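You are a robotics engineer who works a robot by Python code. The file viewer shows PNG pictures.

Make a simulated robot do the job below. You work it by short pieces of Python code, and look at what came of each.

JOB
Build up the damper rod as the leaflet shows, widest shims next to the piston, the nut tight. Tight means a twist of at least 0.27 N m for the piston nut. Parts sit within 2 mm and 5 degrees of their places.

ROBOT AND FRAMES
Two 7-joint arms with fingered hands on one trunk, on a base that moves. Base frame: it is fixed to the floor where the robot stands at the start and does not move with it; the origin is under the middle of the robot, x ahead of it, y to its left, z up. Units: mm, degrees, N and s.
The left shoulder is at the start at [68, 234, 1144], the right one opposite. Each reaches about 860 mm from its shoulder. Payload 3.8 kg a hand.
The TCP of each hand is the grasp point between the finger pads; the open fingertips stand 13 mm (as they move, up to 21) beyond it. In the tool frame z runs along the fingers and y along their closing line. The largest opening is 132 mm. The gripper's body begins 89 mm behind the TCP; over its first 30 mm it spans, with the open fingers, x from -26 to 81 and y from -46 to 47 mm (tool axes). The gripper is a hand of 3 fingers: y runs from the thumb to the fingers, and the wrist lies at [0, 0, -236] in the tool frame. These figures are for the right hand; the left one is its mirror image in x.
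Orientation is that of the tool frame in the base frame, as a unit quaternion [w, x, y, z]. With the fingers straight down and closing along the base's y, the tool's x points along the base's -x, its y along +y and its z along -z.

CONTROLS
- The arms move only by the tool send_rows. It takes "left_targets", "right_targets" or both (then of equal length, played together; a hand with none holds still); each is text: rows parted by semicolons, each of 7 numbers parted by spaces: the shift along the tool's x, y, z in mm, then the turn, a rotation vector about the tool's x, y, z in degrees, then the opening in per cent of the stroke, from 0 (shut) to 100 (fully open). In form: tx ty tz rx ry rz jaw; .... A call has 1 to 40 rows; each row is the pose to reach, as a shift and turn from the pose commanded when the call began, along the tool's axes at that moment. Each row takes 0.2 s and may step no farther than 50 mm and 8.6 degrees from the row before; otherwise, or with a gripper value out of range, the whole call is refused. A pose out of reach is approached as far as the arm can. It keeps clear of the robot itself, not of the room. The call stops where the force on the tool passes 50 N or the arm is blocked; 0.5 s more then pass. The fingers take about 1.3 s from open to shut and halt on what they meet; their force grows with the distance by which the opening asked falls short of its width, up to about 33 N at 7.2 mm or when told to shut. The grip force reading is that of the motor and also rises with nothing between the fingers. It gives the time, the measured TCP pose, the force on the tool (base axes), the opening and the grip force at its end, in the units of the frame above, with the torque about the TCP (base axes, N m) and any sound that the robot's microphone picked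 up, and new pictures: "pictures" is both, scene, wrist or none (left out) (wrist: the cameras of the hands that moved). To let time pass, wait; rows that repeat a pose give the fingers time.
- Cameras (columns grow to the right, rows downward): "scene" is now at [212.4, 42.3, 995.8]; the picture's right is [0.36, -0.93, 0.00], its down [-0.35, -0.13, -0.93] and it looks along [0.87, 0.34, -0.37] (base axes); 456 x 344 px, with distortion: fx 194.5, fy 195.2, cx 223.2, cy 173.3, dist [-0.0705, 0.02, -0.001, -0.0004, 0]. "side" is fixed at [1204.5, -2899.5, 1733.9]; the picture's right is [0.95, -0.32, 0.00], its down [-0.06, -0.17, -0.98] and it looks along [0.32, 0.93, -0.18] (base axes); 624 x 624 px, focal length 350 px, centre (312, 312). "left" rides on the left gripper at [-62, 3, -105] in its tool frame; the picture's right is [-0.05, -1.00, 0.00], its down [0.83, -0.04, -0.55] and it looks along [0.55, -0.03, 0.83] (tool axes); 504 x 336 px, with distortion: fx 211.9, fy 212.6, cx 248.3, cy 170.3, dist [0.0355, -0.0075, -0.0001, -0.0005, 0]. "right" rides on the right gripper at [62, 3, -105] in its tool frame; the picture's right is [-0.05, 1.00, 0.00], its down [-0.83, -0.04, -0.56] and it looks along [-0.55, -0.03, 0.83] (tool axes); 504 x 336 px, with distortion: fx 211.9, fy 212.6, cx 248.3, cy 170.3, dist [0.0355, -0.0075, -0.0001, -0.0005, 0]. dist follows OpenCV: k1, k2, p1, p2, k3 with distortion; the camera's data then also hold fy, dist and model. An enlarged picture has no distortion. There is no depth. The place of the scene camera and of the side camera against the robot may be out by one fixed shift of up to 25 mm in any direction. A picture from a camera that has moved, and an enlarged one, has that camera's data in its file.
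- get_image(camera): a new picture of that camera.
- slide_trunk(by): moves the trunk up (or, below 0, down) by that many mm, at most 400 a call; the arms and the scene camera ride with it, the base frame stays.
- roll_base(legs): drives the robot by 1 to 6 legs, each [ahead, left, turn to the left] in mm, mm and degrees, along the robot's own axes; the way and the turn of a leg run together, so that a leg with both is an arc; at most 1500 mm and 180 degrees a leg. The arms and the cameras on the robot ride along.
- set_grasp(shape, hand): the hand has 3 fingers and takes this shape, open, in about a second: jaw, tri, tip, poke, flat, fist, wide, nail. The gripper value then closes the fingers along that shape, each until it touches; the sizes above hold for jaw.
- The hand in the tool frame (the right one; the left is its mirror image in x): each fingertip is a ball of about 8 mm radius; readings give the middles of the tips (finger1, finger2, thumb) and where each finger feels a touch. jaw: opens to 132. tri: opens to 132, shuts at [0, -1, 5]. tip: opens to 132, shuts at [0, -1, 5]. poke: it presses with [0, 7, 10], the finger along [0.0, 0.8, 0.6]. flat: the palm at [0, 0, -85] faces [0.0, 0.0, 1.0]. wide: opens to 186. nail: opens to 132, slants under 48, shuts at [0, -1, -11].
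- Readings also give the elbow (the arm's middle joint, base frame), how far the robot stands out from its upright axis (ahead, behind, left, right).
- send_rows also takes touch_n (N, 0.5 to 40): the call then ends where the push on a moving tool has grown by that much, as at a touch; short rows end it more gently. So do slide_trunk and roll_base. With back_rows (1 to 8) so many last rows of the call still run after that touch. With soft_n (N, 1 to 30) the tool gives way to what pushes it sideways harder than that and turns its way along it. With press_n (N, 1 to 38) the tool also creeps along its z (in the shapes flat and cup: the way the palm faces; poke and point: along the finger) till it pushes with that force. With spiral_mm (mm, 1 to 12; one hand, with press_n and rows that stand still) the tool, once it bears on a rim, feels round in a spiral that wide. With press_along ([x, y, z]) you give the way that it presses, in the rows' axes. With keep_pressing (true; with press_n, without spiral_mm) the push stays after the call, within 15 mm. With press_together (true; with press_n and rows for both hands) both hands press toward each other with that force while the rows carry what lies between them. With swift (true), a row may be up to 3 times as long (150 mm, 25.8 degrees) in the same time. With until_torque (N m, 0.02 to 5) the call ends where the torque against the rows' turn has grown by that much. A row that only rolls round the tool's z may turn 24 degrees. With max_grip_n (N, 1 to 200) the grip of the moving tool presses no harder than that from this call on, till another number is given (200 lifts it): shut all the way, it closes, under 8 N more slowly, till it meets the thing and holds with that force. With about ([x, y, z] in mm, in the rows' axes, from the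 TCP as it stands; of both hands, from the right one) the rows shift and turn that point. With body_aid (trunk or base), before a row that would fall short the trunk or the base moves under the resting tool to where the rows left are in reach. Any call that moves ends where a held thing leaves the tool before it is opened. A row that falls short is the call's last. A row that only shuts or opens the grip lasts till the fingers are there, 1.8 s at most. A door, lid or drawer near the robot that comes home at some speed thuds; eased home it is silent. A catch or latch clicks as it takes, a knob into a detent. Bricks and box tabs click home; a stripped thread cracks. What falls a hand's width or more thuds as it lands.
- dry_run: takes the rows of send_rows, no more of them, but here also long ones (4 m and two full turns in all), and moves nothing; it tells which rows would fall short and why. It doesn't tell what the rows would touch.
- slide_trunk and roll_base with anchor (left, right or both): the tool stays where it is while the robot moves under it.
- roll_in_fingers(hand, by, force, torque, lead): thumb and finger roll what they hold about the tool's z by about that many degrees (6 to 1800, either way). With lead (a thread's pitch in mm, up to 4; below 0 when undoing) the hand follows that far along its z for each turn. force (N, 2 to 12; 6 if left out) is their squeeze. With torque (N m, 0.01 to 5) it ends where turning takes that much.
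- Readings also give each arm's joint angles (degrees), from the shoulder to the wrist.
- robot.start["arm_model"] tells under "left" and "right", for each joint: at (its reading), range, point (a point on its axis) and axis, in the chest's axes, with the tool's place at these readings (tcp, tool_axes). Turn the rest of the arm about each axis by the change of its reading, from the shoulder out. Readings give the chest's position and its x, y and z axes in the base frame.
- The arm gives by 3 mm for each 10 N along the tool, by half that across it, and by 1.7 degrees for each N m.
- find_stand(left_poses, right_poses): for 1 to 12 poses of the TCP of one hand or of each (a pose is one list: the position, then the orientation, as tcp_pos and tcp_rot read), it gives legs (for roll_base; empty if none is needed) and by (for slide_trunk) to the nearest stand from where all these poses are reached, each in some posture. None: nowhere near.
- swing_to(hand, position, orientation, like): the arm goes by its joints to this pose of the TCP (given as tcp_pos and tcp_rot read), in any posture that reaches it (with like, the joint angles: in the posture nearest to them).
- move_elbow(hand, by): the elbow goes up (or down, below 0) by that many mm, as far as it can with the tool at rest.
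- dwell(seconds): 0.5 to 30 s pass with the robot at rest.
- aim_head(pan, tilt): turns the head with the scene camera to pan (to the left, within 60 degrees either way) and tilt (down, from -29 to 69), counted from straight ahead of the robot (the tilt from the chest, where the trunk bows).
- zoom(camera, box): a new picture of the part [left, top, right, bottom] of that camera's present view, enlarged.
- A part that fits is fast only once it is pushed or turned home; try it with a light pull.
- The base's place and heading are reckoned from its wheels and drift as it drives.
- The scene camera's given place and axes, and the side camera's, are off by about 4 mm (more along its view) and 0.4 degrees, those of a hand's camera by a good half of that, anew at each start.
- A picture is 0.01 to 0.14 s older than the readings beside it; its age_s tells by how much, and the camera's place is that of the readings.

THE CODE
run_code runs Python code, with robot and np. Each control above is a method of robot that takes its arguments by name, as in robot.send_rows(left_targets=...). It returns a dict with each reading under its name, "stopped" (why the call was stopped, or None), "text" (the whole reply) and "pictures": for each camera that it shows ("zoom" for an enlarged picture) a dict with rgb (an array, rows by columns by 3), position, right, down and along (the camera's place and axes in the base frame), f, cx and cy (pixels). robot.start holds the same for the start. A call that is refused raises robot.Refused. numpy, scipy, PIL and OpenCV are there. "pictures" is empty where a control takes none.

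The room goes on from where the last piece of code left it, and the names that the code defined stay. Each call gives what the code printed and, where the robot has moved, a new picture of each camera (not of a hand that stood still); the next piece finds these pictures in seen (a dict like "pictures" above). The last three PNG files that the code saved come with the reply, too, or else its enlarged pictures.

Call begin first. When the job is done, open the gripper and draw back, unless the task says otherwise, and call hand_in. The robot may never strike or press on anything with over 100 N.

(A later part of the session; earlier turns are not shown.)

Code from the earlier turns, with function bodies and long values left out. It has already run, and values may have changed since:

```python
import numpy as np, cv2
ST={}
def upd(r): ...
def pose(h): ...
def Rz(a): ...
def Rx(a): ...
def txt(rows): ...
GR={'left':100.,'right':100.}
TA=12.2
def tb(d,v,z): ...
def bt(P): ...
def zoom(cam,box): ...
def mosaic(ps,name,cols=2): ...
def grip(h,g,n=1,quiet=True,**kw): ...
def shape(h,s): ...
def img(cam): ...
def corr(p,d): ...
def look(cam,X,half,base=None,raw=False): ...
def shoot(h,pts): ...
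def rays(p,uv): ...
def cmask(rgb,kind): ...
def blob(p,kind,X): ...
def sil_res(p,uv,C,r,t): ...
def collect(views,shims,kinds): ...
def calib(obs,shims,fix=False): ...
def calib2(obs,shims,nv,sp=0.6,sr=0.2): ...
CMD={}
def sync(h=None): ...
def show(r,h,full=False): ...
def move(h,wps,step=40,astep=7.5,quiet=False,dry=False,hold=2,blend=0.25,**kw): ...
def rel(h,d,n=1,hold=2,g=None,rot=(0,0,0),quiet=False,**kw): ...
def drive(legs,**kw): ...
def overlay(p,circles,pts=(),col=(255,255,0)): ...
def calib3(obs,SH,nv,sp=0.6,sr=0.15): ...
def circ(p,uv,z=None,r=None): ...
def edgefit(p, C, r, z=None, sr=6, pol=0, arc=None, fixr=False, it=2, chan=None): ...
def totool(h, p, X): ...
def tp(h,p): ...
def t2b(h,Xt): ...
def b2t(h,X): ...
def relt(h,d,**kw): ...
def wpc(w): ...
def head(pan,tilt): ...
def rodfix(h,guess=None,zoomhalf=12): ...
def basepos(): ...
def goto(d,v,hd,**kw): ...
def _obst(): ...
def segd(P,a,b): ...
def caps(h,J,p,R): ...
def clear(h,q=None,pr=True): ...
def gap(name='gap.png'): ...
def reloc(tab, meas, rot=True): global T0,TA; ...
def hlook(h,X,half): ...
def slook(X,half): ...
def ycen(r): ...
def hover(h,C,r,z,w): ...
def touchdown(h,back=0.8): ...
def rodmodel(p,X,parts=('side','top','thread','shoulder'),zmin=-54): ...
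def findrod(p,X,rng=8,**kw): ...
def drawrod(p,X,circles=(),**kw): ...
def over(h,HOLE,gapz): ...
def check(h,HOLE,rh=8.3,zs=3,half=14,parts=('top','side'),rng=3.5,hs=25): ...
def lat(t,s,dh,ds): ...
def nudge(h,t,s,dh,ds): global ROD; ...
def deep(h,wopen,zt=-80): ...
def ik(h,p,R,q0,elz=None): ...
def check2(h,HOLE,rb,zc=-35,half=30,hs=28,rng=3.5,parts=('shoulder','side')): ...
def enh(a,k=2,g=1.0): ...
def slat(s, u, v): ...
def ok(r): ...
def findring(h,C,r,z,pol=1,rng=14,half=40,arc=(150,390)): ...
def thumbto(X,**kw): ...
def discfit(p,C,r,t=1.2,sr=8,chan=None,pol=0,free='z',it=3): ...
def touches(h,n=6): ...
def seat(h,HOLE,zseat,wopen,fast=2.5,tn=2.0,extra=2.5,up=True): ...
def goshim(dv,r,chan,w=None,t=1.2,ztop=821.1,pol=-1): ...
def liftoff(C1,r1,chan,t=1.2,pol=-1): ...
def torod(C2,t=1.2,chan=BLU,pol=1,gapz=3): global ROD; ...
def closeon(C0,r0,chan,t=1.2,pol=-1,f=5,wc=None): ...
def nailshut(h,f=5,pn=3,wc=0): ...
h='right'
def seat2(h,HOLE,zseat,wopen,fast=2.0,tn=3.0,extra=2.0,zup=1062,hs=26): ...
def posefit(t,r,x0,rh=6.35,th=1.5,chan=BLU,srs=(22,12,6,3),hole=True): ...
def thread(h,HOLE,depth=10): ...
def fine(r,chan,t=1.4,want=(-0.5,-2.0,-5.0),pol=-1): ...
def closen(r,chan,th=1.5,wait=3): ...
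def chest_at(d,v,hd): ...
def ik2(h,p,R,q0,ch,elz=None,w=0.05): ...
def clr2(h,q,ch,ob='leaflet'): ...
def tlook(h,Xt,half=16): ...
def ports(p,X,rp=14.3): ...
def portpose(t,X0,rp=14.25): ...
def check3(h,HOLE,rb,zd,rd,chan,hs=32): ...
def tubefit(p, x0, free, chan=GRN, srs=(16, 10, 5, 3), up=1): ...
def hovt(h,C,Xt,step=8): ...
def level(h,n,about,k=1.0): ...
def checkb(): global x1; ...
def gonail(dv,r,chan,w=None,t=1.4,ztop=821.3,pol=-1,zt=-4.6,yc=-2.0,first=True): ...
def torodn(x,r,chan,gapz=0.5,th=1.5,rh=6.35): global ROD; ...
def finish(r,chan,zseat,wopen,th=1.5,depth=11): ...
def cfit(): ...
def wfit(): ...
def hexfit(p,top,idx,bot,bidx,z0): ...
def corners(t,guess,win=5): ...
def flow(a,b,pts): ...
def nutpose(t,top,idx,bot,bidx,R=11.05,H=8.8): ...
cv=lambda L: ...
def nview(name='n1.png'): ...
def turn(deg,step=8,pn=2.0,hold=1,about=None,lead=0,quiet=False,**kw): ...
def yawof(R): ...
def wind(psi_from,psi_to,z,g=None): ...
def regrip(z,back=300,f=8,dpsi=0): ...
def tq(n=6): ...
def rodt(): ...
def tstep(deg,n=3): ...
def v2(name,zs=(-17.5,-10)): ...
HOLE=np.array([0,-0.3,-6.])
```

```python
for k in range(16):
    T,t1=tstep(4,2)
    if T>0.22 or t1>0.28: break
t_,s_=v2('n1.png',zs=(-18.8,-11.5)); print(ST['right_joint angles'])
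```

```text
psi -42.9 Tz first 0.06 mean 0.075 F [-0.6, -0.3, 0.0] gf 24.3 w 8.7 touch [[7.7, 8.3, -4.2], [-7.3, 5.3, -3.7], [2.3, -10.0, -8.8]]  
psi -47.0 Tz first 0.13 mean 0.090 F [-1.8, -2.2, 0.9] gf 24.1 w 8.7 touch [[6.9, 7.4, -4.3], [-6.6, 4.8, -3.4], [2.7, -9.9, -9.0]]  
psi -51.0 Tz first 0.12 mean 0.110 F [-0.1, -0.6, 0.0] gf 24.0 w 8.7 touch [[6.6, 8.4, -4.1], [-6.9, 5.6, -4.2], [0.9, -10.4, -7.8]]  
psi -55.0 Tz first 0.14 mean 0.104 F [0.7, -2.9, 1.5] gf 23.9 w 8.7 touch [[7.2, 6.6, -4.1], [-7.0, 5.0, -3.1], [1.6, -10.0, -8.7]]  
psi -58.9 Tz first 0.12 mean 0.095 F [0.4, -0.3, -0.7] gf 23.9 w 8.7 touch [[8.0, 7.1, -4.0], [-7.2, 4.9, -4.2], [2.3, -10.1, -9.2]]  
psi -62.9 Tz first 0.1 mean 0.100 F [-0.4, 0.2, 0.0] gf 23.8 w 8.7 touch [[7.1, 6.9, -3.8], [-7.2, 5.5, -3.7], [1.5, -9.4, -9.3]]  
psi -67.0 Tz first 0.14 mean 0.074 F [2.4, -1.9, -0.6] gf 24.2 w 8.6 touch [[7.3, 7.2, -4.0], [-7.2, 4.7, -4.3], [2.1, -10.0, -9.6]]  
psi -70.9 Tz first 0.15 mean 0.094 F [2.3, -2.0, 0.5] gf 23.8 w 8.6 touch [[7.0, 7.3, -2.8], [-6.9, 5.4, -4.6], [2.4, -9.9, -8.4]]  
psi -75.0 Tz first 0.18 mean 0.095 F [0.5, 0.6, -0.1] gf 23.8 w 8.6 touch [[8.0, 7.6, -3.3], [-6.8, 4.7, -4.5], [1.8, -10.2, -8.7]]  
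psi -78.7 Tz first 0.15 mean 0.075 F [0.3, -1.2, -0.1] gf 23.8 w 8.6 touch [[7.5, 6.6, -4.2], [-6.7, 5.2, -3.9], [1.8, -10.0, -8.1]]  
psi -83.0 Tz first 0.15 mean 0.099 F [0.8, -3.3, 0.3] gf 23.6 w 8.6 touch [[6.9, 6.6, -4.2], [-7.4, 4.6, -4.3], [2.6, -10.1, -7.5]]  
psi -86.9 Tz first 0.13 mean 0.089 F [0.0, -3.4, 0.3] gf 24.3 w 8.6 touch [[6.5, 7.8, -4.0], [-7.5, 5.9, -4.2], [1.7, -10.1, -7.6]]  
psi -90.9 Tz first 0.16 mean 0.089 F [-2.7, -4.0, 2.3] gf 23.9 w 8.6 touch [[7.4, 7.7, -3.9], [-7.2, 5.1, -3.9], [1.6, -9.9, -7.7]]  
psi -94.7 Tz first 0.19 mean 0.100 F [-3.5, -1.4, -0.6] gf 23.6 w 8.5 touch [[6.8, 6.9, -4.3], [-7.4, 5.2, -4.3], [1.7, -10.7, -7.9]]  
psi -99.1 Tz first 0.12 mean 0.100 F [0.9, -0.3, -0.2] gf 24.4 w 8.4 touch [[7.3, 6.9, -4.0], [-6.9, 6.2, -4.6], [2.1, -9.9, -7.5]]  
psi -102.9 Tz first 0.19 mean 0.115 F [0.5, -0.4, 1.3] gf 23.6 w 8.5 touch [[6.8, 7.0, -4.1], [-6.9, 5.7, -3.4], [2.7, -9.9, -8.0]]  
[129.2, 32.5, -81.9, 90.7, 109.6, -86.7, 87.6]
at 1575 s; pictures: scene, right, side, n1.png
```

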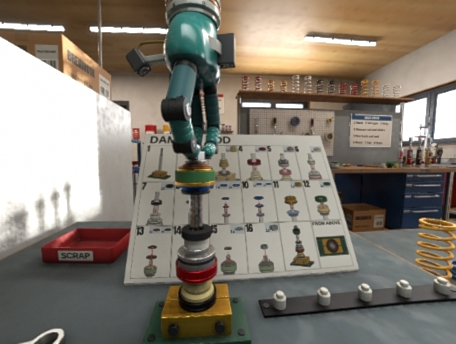

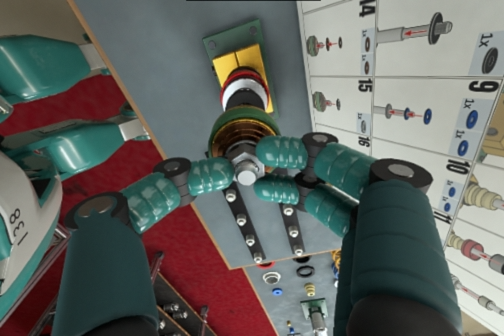

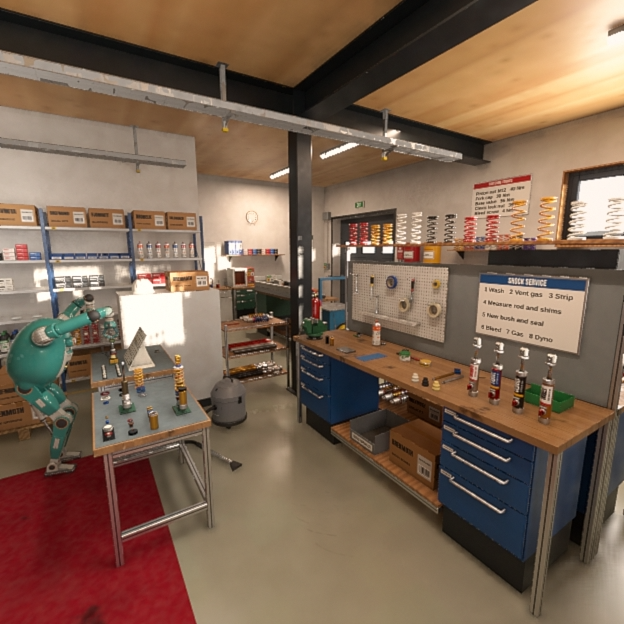

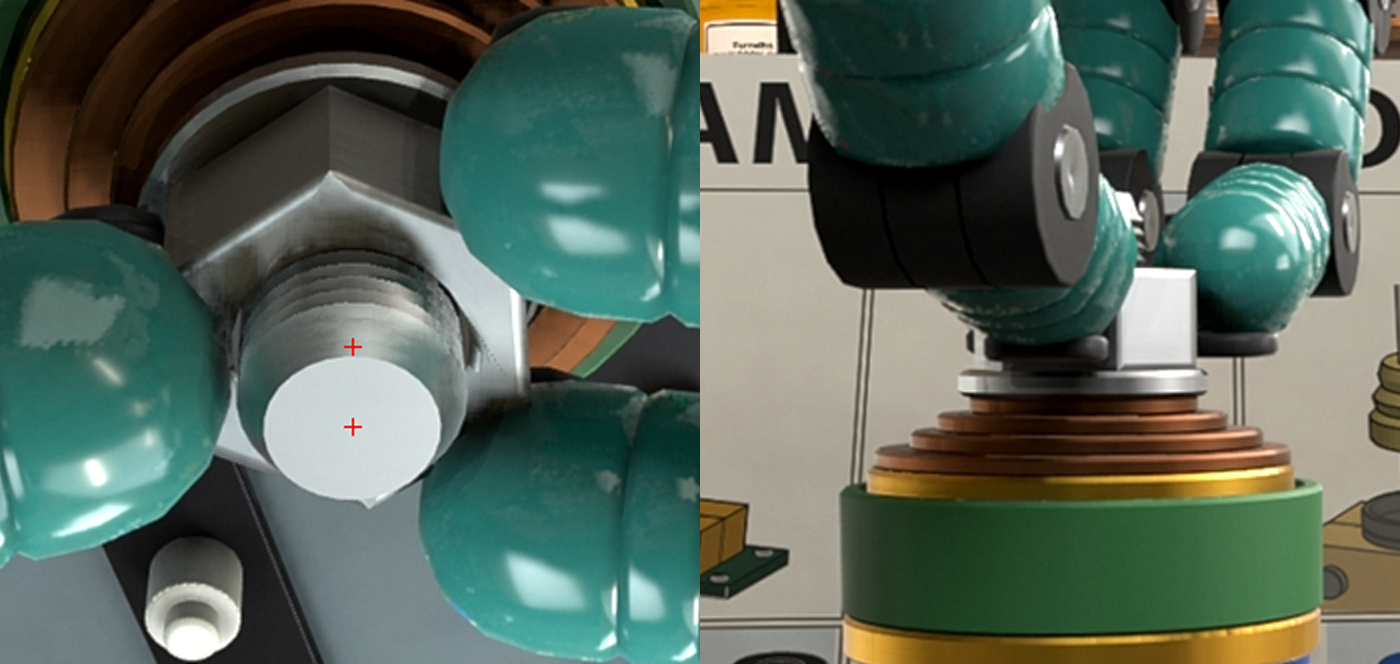

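```python
for k in range(14):
    T,t1=tstep(5,2)
    if T>0.25 or t1>0.33: break
t_,s_=v2('n1.png',zs=(-18.8,-11.5)); print(ST['right_joint angles'])
```

```text
psi -107.7 Tz first 0.15 mean 0.080 F [0.5, -0.2, 2.5] gf 23.9 w 8.5 touch [[6.6, 6.7, -3.9], [-6.8, 6.7, -4.3], [2.3, -9.8, -8.3]]  
psi -112.9 Tz first 0.19 mean 0.110 F [-1.0, -0.8, 0.6] gf 23.8 w 8.5 touch [[7.1, 6.7, -3.8], [-7.1, 6.1, -3.7], [2.5, -10.0, -7.9]]  
psi -118.0 Tz first 0.17 mean 0.114 F [-2.5, -0.8, -0.1] gf 24.0 w 8.4 touch [[7.1, 7.1, -3.6], [-6.5, 5.1, -3.5], [2.0, -10.6, -8.0]]  
psi -122.8 Tz first 0.17 mean 0.103 F [-3.1, -3.3, 2.4] gf 23.8 w 8.4 touch [[6.6, 7.6, -4.3], [-7.4, 6.4, -4.6], [2.9, -9.6, -8.6]]  
psi -128.0 Tz first 0.18 mean 0.118 F [-1.9, -3.3, 1.8] gf 24.2 w 8.5 touch [[6.7, 7.1, -3.3], [-7.6, 5.8, -2.7], [1.1, -9.8, -7.1]]  
psi -132.9 Tz first 0.2 mean 0.104 F [-2.9, -1.7, 2.4] gf 24.6 w 8.5 touch [[7.6, 8.1, -4.3], [-7.1, 5.7, -3.6], [2.2, -10.3, -7.5]]  
psi -137.9 Tz first 0.14 mean 0.109 F [-2.5, -0.7, 0.4] gf 23.6 w 8.4 touch [[6.4, 7.4, -4.0], [-7.5, 6.1, -3.1], [2.0, -9.4, -7.2]]  
psi -142.8 Tz first 0.2 mean 0.129 F [-2.5, -0.6, 2.5] gf 24.0 w 8.4 touch [[7.4, 6.6, -4.1], [-6.8, 5.9, -2.9], [2.7, -9.9, -6.9]]  
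psi -147.9 Tz first 0.16 mean 0.154 F [-2.9, -1.6, 3.0] gf 24.7 w 7.9 touch [[6.8, 7.1, -3.9], [-7.2, 6.6, -2.5], [1.4, -10.5, -7.2]]  
psi -153.0 Tz first 0.14 mean 0.094 F [-2.0, -0.9, 3.6] gf 23.8 w 7.8 touch [[7.1, 7.4, -2.9], [-6.7, 6.6, -2.6], [2.9, -10.4, -5.6]]  
psi -157.9 Tz first 0.18 mean 0.119 F [-3.8, -0.9, 4.5] gf 23.8 w 7.8 touch [[7.0, 6.2, -2.7], [-7.0, 6.9, -2.9], [2.9, -9.8, -4.9]]  
psi -162.7 Tz first 0.26 mean 0.155 F [0.0, 1.8, 1.9] gf 23.5 w 8.0 touch [[7.3, 6.7, -2.5], [-6.9, 6.9, -2.3], [3.0, -10.0, -5.2]]  
psi -167.9 Tz first 0.27 mean 0.140 F [-0.7, 1.8, 3.1] gf 24.2 w 7.9 touch [[7.2, 7.4, -2.9], [-6.7, 7.4, -2.6], [2.7, -9.6, -4.8]]  
psi -172.8 Tz first 0.25 mean 0.145 F [0.3, 1.1, 3.3] gf 24.2 w 7.9 touch [[6.8, 6.9, -3.0], [-7.4, 7.1, -2.9], [3.0, -9.5, -5.0]]  
[134.0, 32.1, -89.2, 88.8, 116.1, -82.3, 154.0]
at 1600 s; pictures: scene, right, side, n1.png
```

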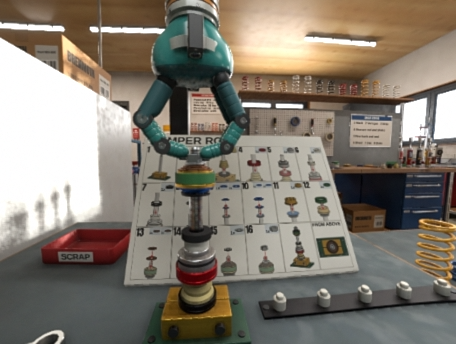

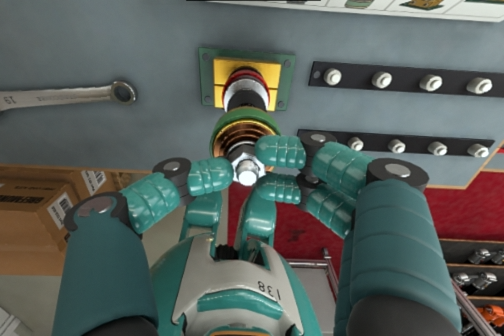

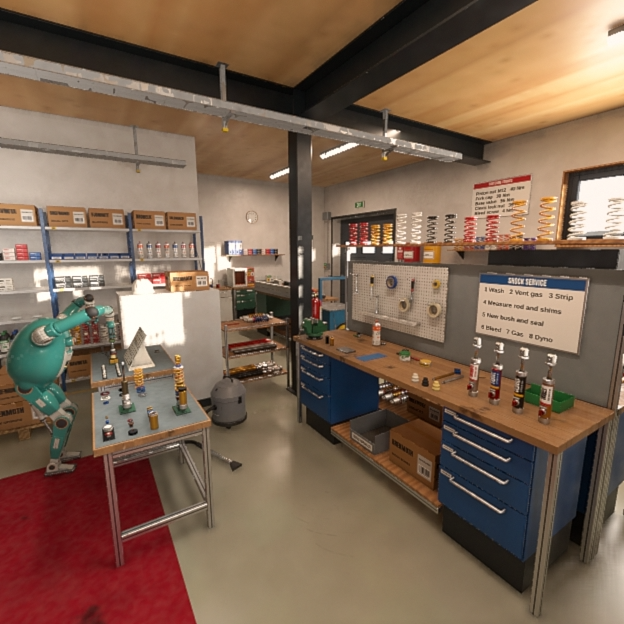

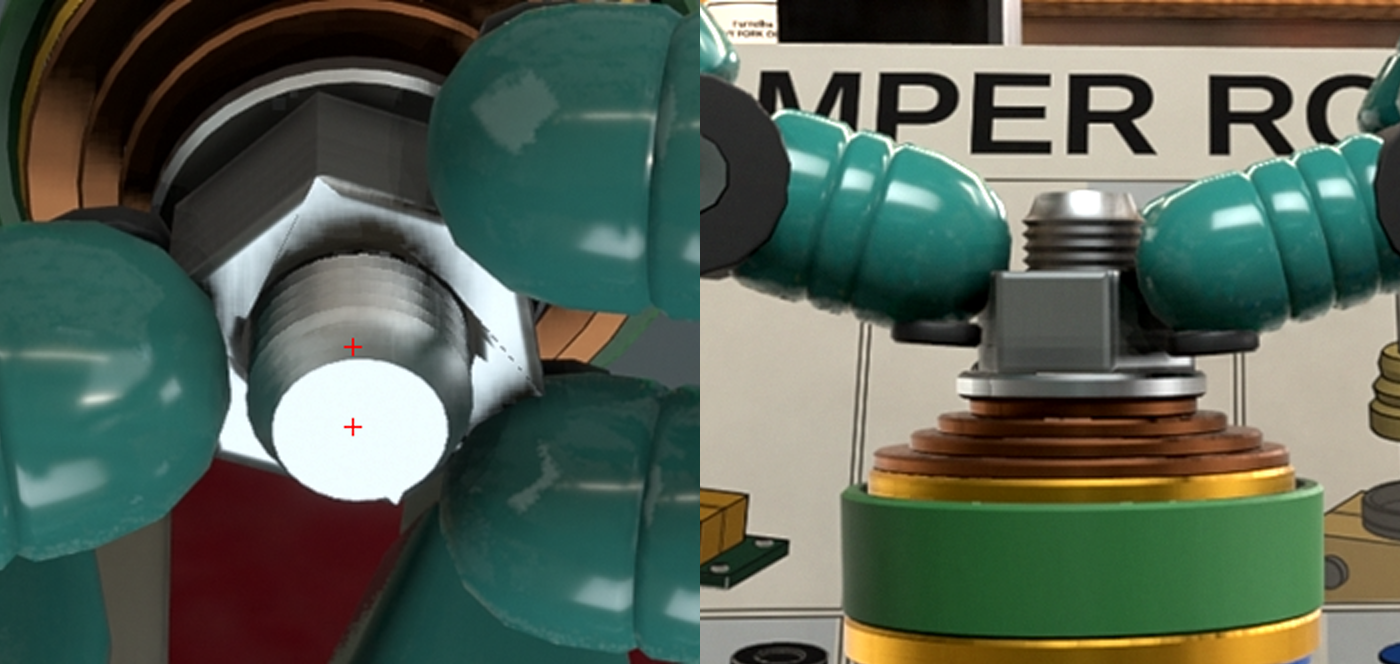

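```python
psi0=yawof(CMD[h][1]); grip(h,wpc(30),n=3); sync(h)
ok(rel(h,[0,0,2.0],n=1,hold=0,quiet=True))
r=turn(-190,step=8,pn=0,hold=2,touch_n=5); ok(r)
t_,s_=v2('n0.png',zs=(-17.3,-9.5)); print(yawof(CMD[h][1]))
```

```text
stop=None p=[ 536.2  290.2 1010.8] F=[-0.25, -0.13, 0.41] T=[-0.01, 0.0, -0.04] w=29.5 gf=0.1
   nut bottom [ 173.9   414.64 1016.8 ] q7 -30.0 False
16.758945417275267
at 1608 s; pictures: scene, right, side, n0.png
```

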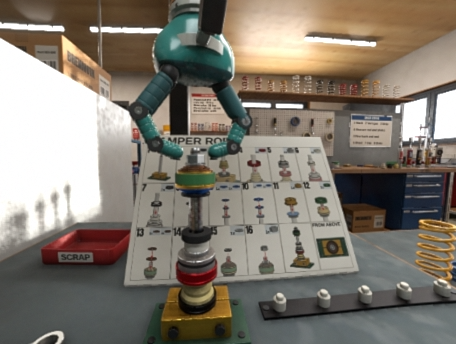

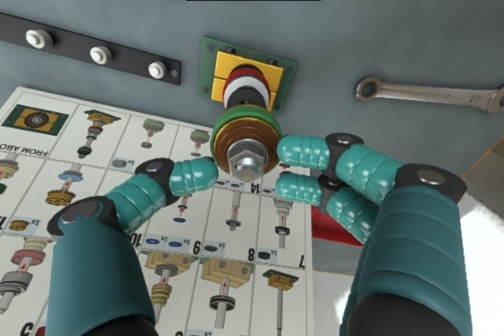

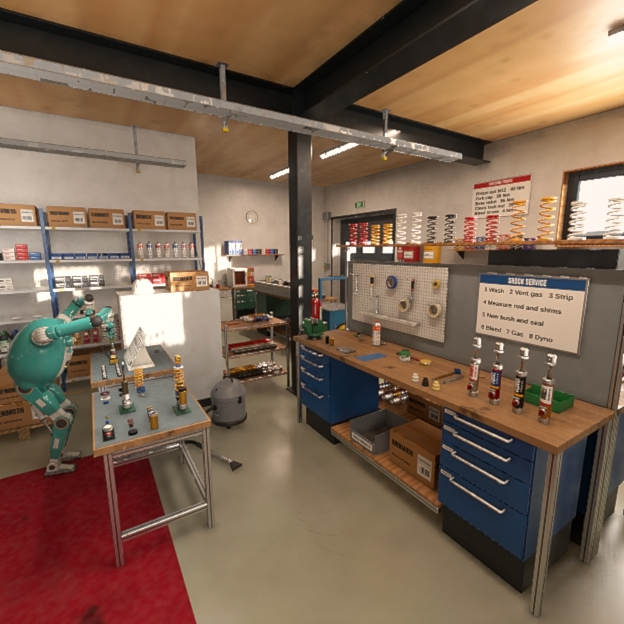

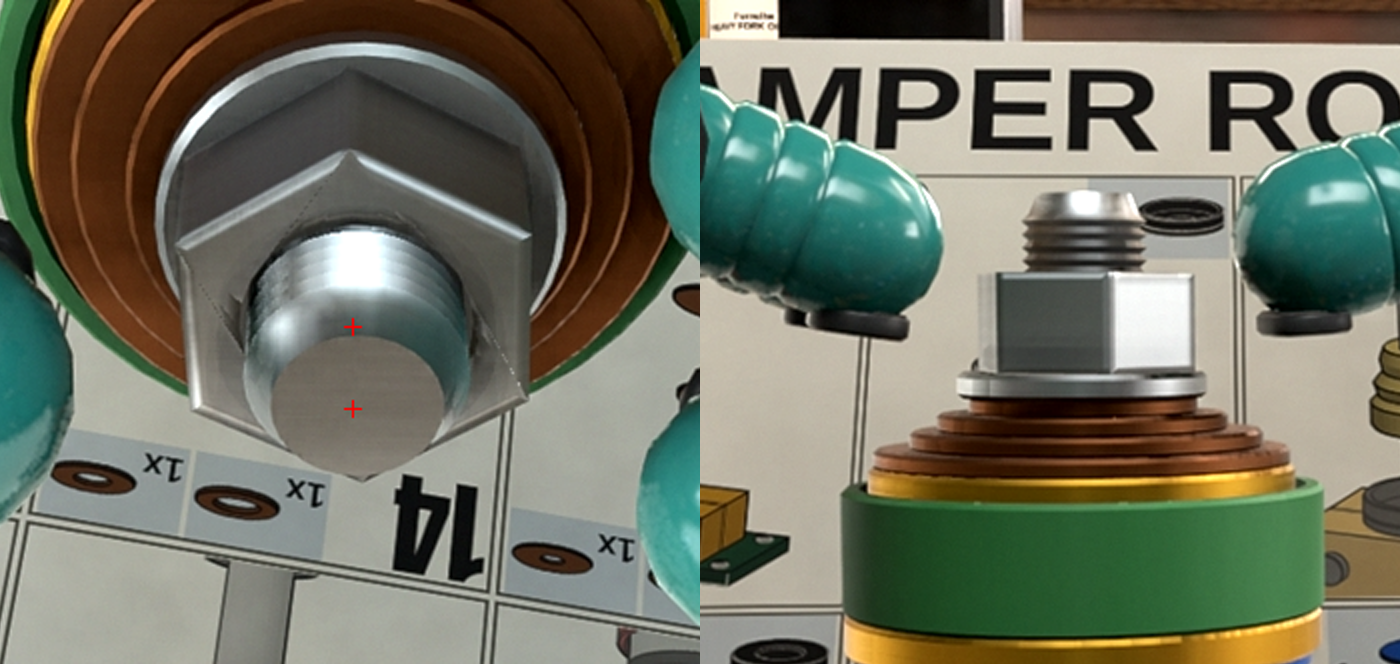

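```python
ok(rel(h,[0,0,-3.0],n=3,touch_n=3,quiet=True))
r=grip(h,0,n=4,max_grip_n=12); robot.dwell(seconds=1)
r=grip(h,0,n=8,max_grip_n=32); robot.dwell(seconds=2); print(touches(h,3).ravel(),ST['right_mean force'],ST['right_finger_force'],ST['right_fingertips'])
t_,s_=v2('n0.png',zs=(-19.5,-11.6))
for k in range(12):
    T,t1=tstep(4,2)
    if T>0.3 or t1>0.4: break
t_,s_=v2('n1.png',zs=(-19.5,-11.6)); print(ST['right_joint angles'])
```

```text
[  7.     8.2   -4.13  -7.03   4.53  -4.3   -0.97 -10.1   -9.77] [-0.2, 1.12, 0.04] 22.3 [[12.2, 12.7, -10.1], [-12.6, 10.3, -10.1], [0.4, -16.4, -11.6]]
psi 13.1 Tz first 0.16 mean 0.145 F [0.3, 2.4, -0.3] gf 32.1 w 7.6 touch [[7.2, 8.1, -3.4], [-6.9, 5.4, -3.0], [0.9, -10.3, -8.8]]  
psi 9.1 Tz first 0.21 mean 0.150 F [0.0, -0.1, 2.9] gf 31.9 w 7.6 touch [[6.7, 7.8, -3.4], [-7.5, 5.1, -3.2], [2.3, -9.5, -8.2]]  
psi 5.4 Tz first 0.26 mean 0.150 F [-0.2, 2.6, 2.4] gf 32.2 w 7.6 touch [[7.5, 7.7, -2.7], [-7.1, 5.2, -3.0], [0.6, -9.6, -8.1]]  
psi 1.1 Tz first 0.26 mean 0.140 F [1.0, 2.9, 2.5] gf 31.5 w 7.6 touch [[7.9, 8.4, -3.2], [-7.3, 5.2, -2.4], [2.0, -10.1, -9.5]]  
psi -2.6 Tz first 0.29 mean 0.175 F [0.0, 3.2, 1.7] gf 31.9 w 7.6 touch [[7.7, 7.5, -3.3], [-7.0, 5.5, -3.2], [2.4, -10.4, -8.6]]  
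psi -6.6 Tz first 0.29 mean 0.164 F [2.2, 1.7, 2.6] gf 31.9 w 7.6 touch [[7.3, 8.3, -3.0], [-6.0, 5.0, -3.1], [2.6, -10.0, -7.5]]  
psi -10.6 Tz first 0.28 mean 0.209 F [2.9, 1.4, 3.4] gf 32.1 w 7.6 touch [[6.4, 7.5, -2.5], [-7.7, 5.1, -2.9], [1.7, -9.8, -7.9]]  
psi -14.5 Tz first 0.26 mean 0.160 F [0.2, 1.0, 3.1] gf 32.0 w 7.6 touch [[6.7, 6.7, -3.6], [-6.8, 3.5, -2.7], [2.2, -11.1, -9.5]]  
psi -18.8 Tz first 0.23 mean 0.165 F [0.7, 3.0, 0.7] gf 32.3 w 7.6 touch [[6.9, 7.1, -3.1], [-7.1, 4.8, -3.2], [1.1, -10.3, -8.7]]  
psi -22.6 Tz first 0.3 mean 0.160 F [0.0, 3.5, 0.1] gf 32.1 w 7.5 touch [[6.0, 6.4, -2.9], [-7.2, 4.4, -2.9], [1.4, -10.9, -9.6]]  
psi -26.8 Tz first 0.25 mean 0.185 F [0.3, 0.8, 3.1] gf 32.0 w 7.6 touch [[7.0, 7.0, -3.3], [-7.5, 4.6, -2.7], [2.3, -10.8, -8.1]]  
psi -30.8 Tz first 0.27 mean 0.190 F [0.5, 1.4, 0.1] gf 31.9 w 7.5 touch [[7.2, 6.6, -3.4], [-7.3, 4.0, -2.9], [1.9, -11.8, -8.4]]  
[123.4, 31.5, -74.8, 90.6, 104.4, -91.4, 17.1]
at 1638 s; pictures: scene, right, side, n0.png, n1.png
```

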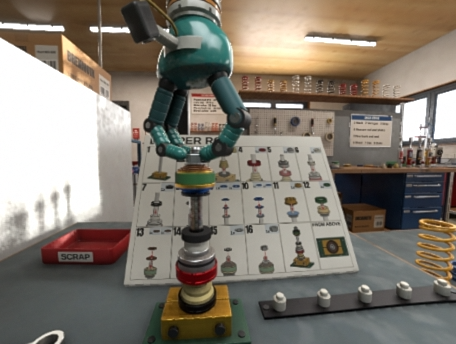

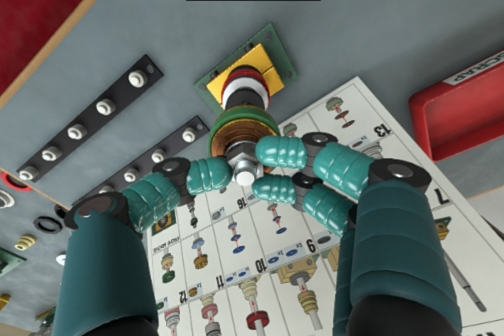

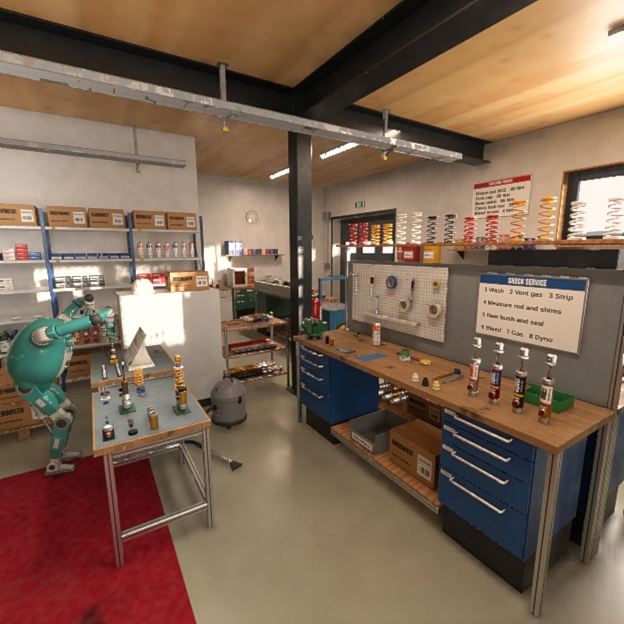

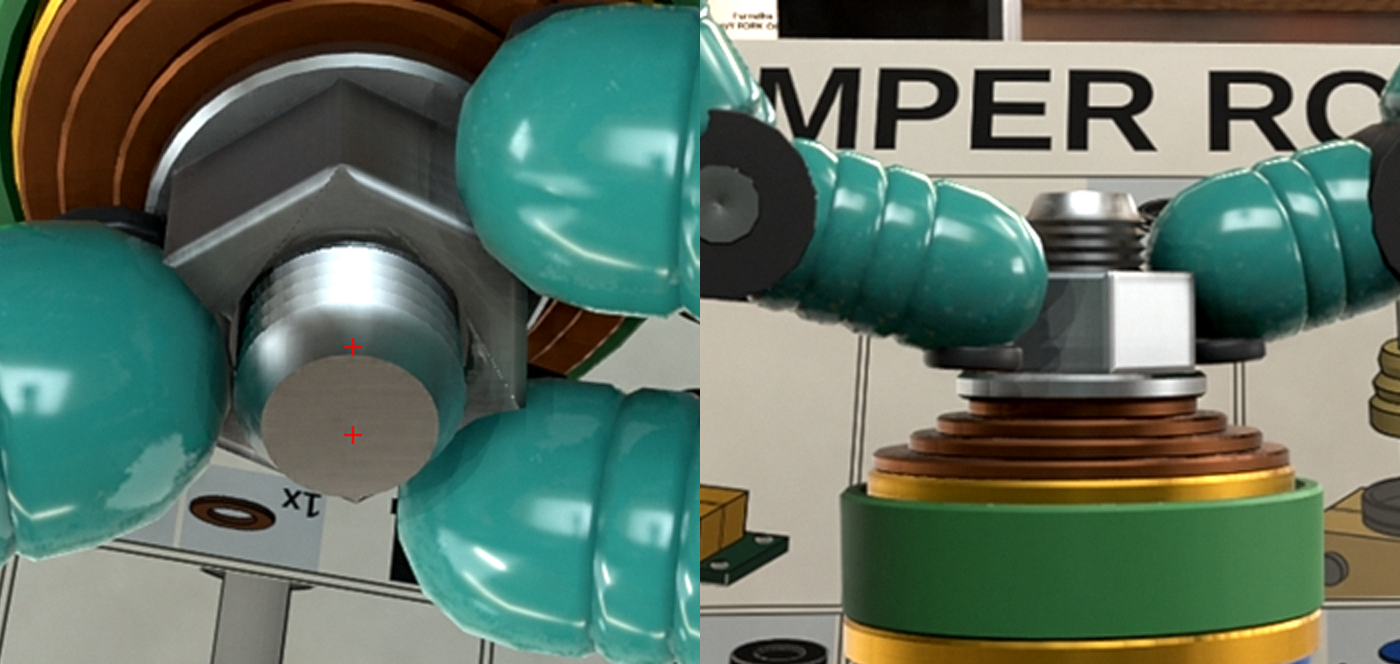

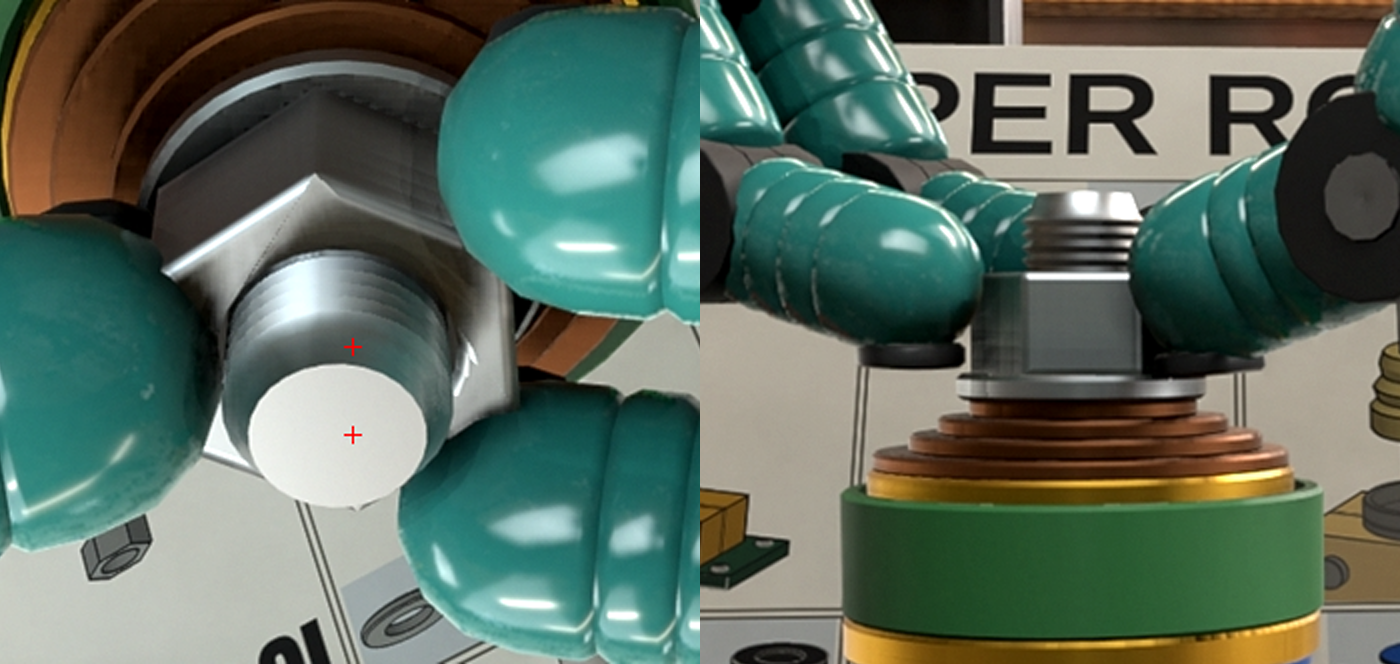

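```python
def decay(n=14):
    out=[]
    for i in range(n):
        r=upd(robot.dwell(seconds=0.5)); out.append((r['time'],r['right_ft_torque'][2]))
    return np.array(out)
print('now',decay(6)[:,1])
T,t1=tstep(6,0); t0_=ST['time']; D=decay(16); print((D[:,0]-t0_).round(1)); print(D[:,1])
```

```text
now [0.13 0.15 0.13 0.13 0.09 0.1 ]
psi -36.6 Tz first 0.32 mean 0.000 F [3.6, 0.5, 0.1] gf 31.7 w 7.5 touch [[7.0, 6.5, -3.7], [-6.7, 4.1, -3.1], [1.9, -11.9, -7.8]]  
[0.5 1.  1.5 2.1 2.6 3.1 3.6 4.1 4.6 5.1 5.6 6.1 6.6 7.1 7.7 8.2]
[0.23 0.17 0.11 0.15 0.09 0.12 0.06 0.1  0.06 0.06 0.08 0.09 0.07 0.13 0.11 0.11]
at 1650 s; pictures: scene, right, side
```

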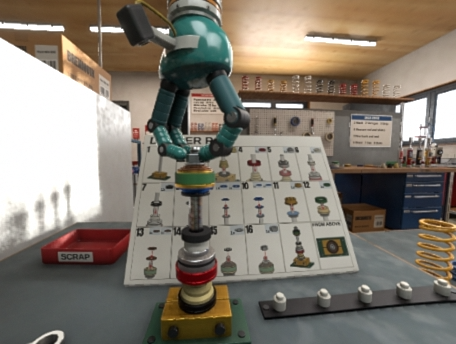

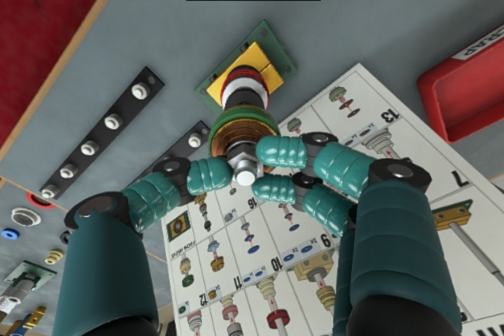

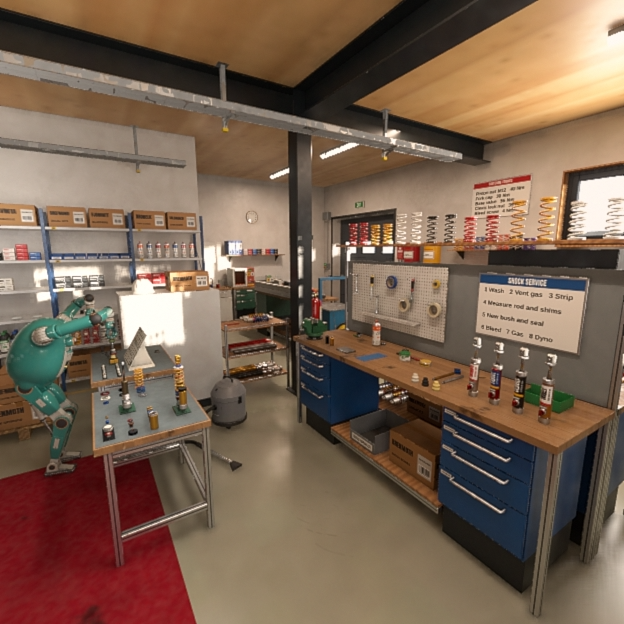

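```python
def steady(deg,step,ut):
    ax=CMD[h][1].T@np.array([0,0,-1.]); n=int(round(deg/step)); rows=[np.r_[0,0,0,ax*step*i,GR[h]] for i in range(1,n+1)]
    p0=yawof(pose(h)[1])
    r=upd(robot.send_rows(right_targets=txt(rows),about=[float(x) for x in HOLE],until_torque=ut)); sync(h)
    print('turned',round(p0-yawof(pose(h)[1]),1),'T',r['right_ft_torque'],'F',r['right_force'],'stop',r['stopped'],'heard',r.get('heard'),ST['right_touch'],ST['right_finger_force'])
    print(decay(5)[:,1]); return r
r=steady(30,3,0.36); t_,s_=v2('n1.png',zs=(-19.5,-11.6))
```

```text
turned 29.4 T [0.09, -0.07, 0.36] F [1.0, -0.1, 2.5] stop None heard None [[6.9, 7.4, -2.7], [-7.7, 5.7, -3.0], [2.5, -10.1, -7.4]] 31.8
[0.31 0.21 0.21 0.17 0.15]
at 1656 s; pictures: scene, right, side, n1.png
```

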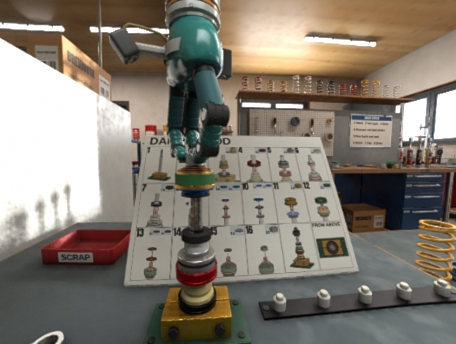

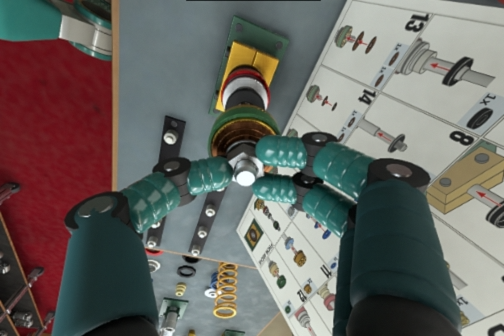

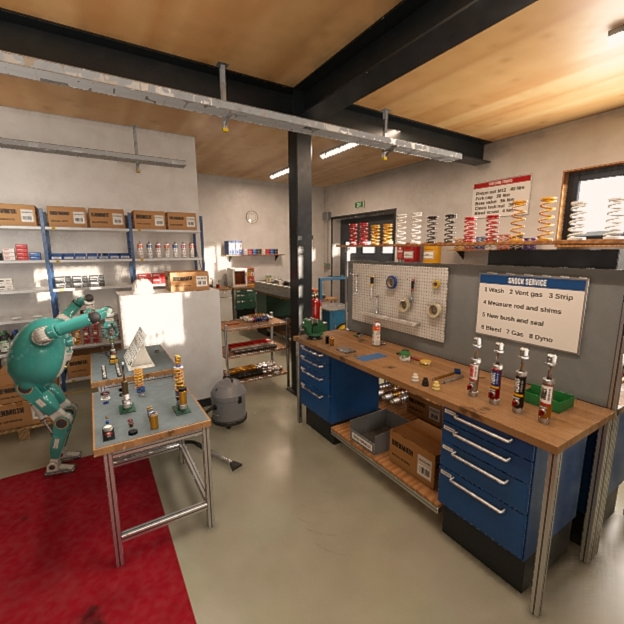

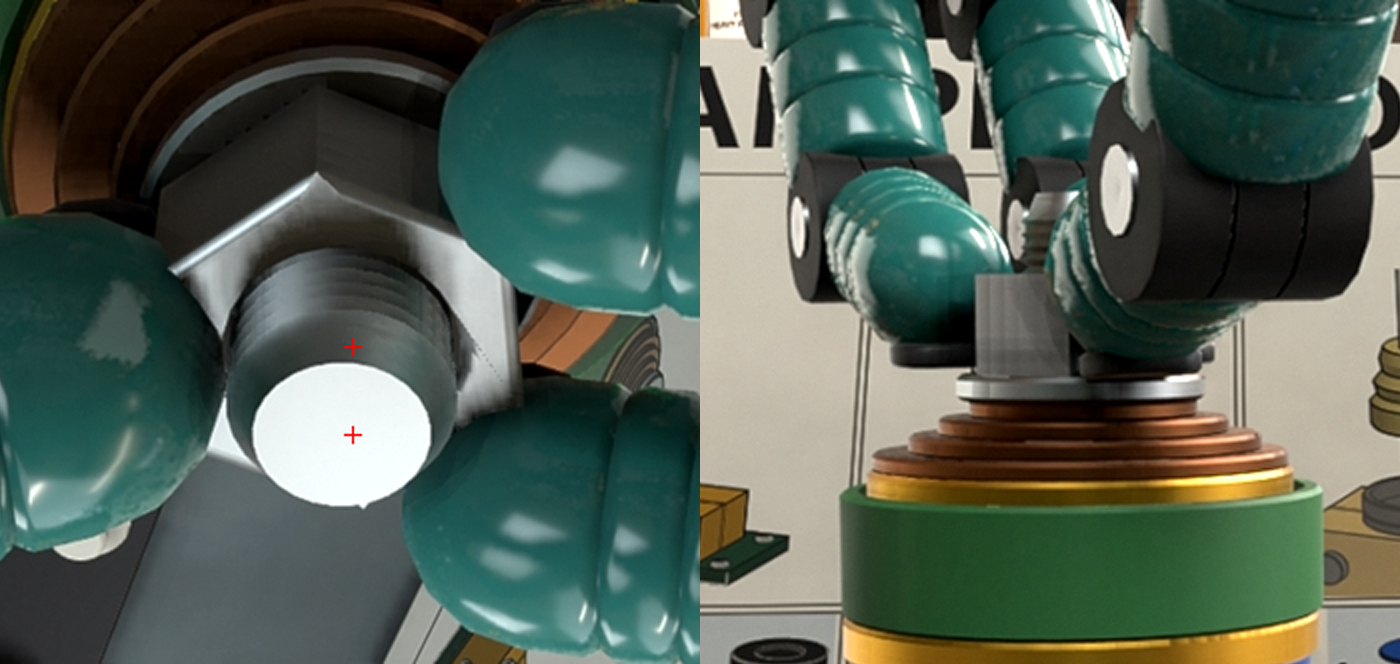

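```python
for k in range(3):
    D=decay(16); print(ST['time'],D[:,1].mean().round(3),D[:,1].std().round(3),ST['right_force'])
    robot.dwell(seconds=6)
t_,s_=v2('n1.png',zs=(-19.5,-11.6))
```

```text
1663.8 0.095 0.027 [0.4, -1.1, 2.4]
1677.9 0.079 0.019 [0.7, -0.6, 2.3]
1692.1 0.077 0.026 [1.5, -0.4, 2.3]
at 1698 s; pictures: scene, side, n1.png
```

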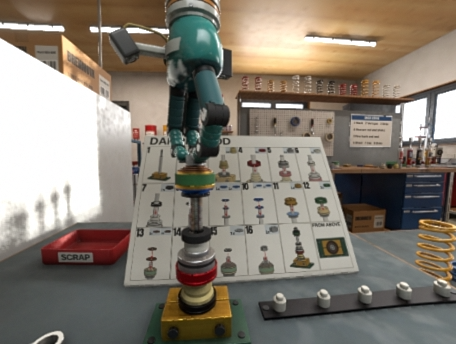

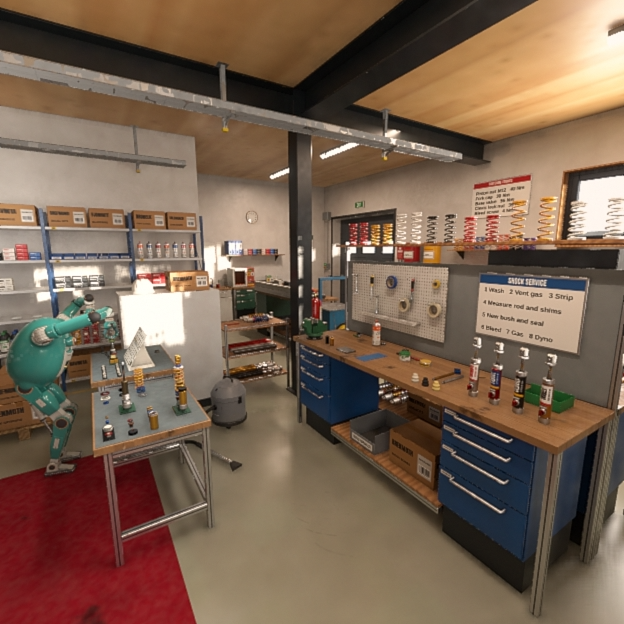

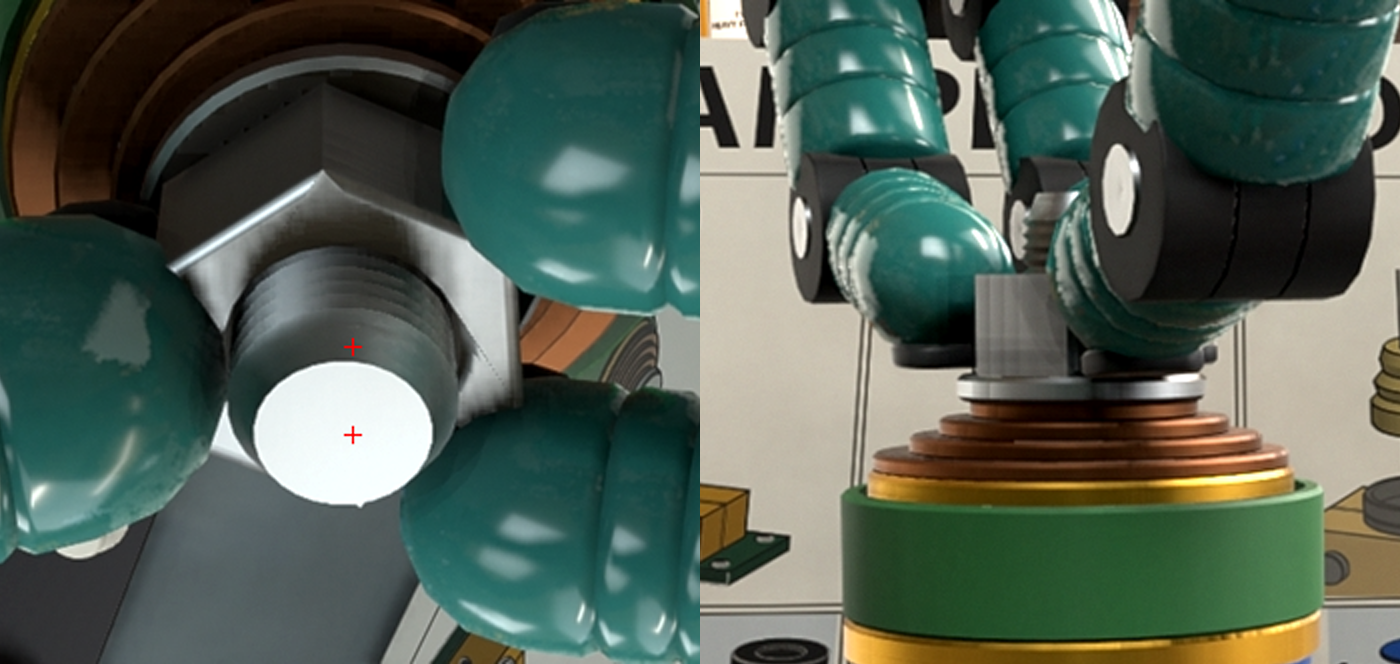

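```python
import inspect
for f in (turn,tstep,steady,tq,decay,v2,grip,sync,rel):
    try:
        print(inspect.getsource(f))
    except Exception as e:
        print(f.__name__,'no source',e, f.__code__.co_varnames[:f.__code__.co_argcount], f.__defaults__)
r=robot.dwell(seconds=0.5)
print(r['text'])
v2('n0.png')
```

```text
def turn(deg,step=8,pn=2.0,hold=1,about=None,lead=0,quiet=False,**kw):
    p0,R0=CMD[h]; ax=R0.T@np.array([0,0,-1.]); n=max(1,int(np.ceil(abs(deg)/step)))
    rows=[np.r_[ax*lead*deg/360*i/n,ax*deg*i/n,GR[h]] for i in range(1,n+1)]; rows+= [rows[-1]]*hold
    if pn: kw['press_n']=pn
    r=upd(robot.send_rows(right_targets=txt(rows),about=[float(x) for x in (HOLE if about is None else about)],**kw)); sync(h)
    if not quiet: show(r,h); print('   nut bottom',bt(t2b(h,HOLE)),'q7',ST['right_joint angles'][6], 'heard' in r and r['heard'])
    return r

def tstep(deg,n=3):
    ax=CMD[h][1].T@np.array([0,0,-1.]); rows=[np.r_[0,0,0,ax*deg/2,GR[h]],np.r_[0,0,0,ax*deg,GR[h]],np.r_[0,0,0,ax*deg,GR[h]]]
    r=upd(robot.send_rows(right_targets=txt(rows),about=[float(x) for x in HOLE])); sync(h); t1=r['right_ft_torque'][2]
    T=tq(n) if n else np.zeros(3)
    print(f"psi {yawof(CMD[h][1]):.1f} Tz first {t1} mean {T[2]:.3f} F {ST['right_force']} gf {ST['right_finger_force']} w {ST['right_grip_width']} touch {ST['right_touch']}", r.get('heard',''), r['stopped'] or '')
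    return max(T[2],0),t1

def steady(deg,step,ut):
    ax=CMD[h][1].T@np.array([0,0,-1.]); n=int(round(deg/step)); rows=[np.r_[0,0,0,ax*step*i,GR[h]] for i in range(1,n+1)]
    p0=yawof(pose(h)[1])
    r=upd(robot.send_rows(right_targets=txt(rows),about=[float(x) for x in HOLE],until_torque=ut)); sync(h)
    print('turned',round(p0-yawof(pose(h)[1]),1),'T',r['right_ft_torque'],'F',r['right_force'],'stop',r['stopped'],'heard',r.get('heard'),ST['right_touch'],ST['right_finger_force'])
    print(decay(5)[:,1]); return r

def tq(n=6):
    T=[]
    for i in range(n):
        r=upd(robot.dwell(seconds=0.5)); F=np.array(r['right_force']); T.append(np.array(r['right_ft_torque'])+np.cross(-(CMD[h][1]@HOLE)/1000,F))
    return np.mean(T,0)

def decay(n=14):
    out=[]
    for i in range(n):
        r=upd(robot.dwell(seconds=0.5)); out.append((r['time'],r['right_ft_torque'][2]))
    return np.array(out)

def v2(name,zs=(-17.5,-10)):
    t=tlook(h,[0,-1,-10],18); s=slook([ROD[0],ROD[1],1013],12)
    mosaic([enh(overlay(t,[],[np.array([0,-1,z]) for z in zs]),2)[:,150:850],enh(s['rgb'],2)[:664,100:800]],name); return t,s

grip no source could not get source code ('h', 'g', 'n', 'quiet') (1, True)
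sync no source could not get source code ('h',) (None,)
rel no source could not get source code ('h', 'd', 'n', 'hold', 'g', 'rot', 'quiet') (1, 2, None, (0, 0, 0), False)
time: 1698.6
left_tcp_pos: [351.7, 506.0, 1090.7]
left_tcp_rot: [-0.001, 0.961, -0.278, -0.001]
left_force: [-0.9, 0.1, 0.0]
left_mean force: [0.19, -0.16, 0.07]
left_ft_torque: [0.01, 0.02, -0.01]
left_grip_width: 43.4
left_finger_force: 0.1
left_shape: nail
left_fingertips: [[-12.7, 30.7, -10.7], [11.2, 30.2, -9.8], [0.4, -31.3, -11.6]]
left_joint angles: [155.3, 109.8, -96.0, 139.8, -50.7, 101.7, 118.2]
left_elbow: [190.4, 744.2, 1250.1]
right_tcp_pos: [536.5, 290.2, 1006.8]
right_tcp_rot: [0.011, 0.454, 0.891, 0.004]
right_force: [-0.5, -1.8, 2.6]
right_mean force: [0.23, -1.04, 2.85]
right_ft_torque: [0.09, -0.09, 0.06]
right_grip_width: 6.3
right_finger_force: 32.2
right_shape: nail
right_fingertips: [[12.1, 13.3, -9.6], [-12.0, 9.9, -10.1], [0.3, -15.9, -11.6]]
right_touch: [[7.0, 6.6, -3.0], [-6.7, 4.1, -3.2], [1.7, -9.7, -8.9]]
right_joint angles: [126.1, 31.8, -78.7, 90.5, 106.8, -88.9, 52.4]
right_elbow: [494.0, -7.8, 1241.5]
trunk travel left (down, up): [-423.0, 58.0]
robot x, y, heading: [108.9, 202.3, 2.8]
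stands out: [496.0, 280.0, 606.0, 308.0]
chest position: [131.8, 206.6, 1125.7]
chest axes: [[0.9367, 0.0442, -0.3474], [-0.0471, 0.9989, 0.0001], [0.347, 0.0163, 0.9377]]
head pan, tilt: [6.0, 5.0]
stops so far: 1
at 1699 s; pictures: scene, side, n0.png
```

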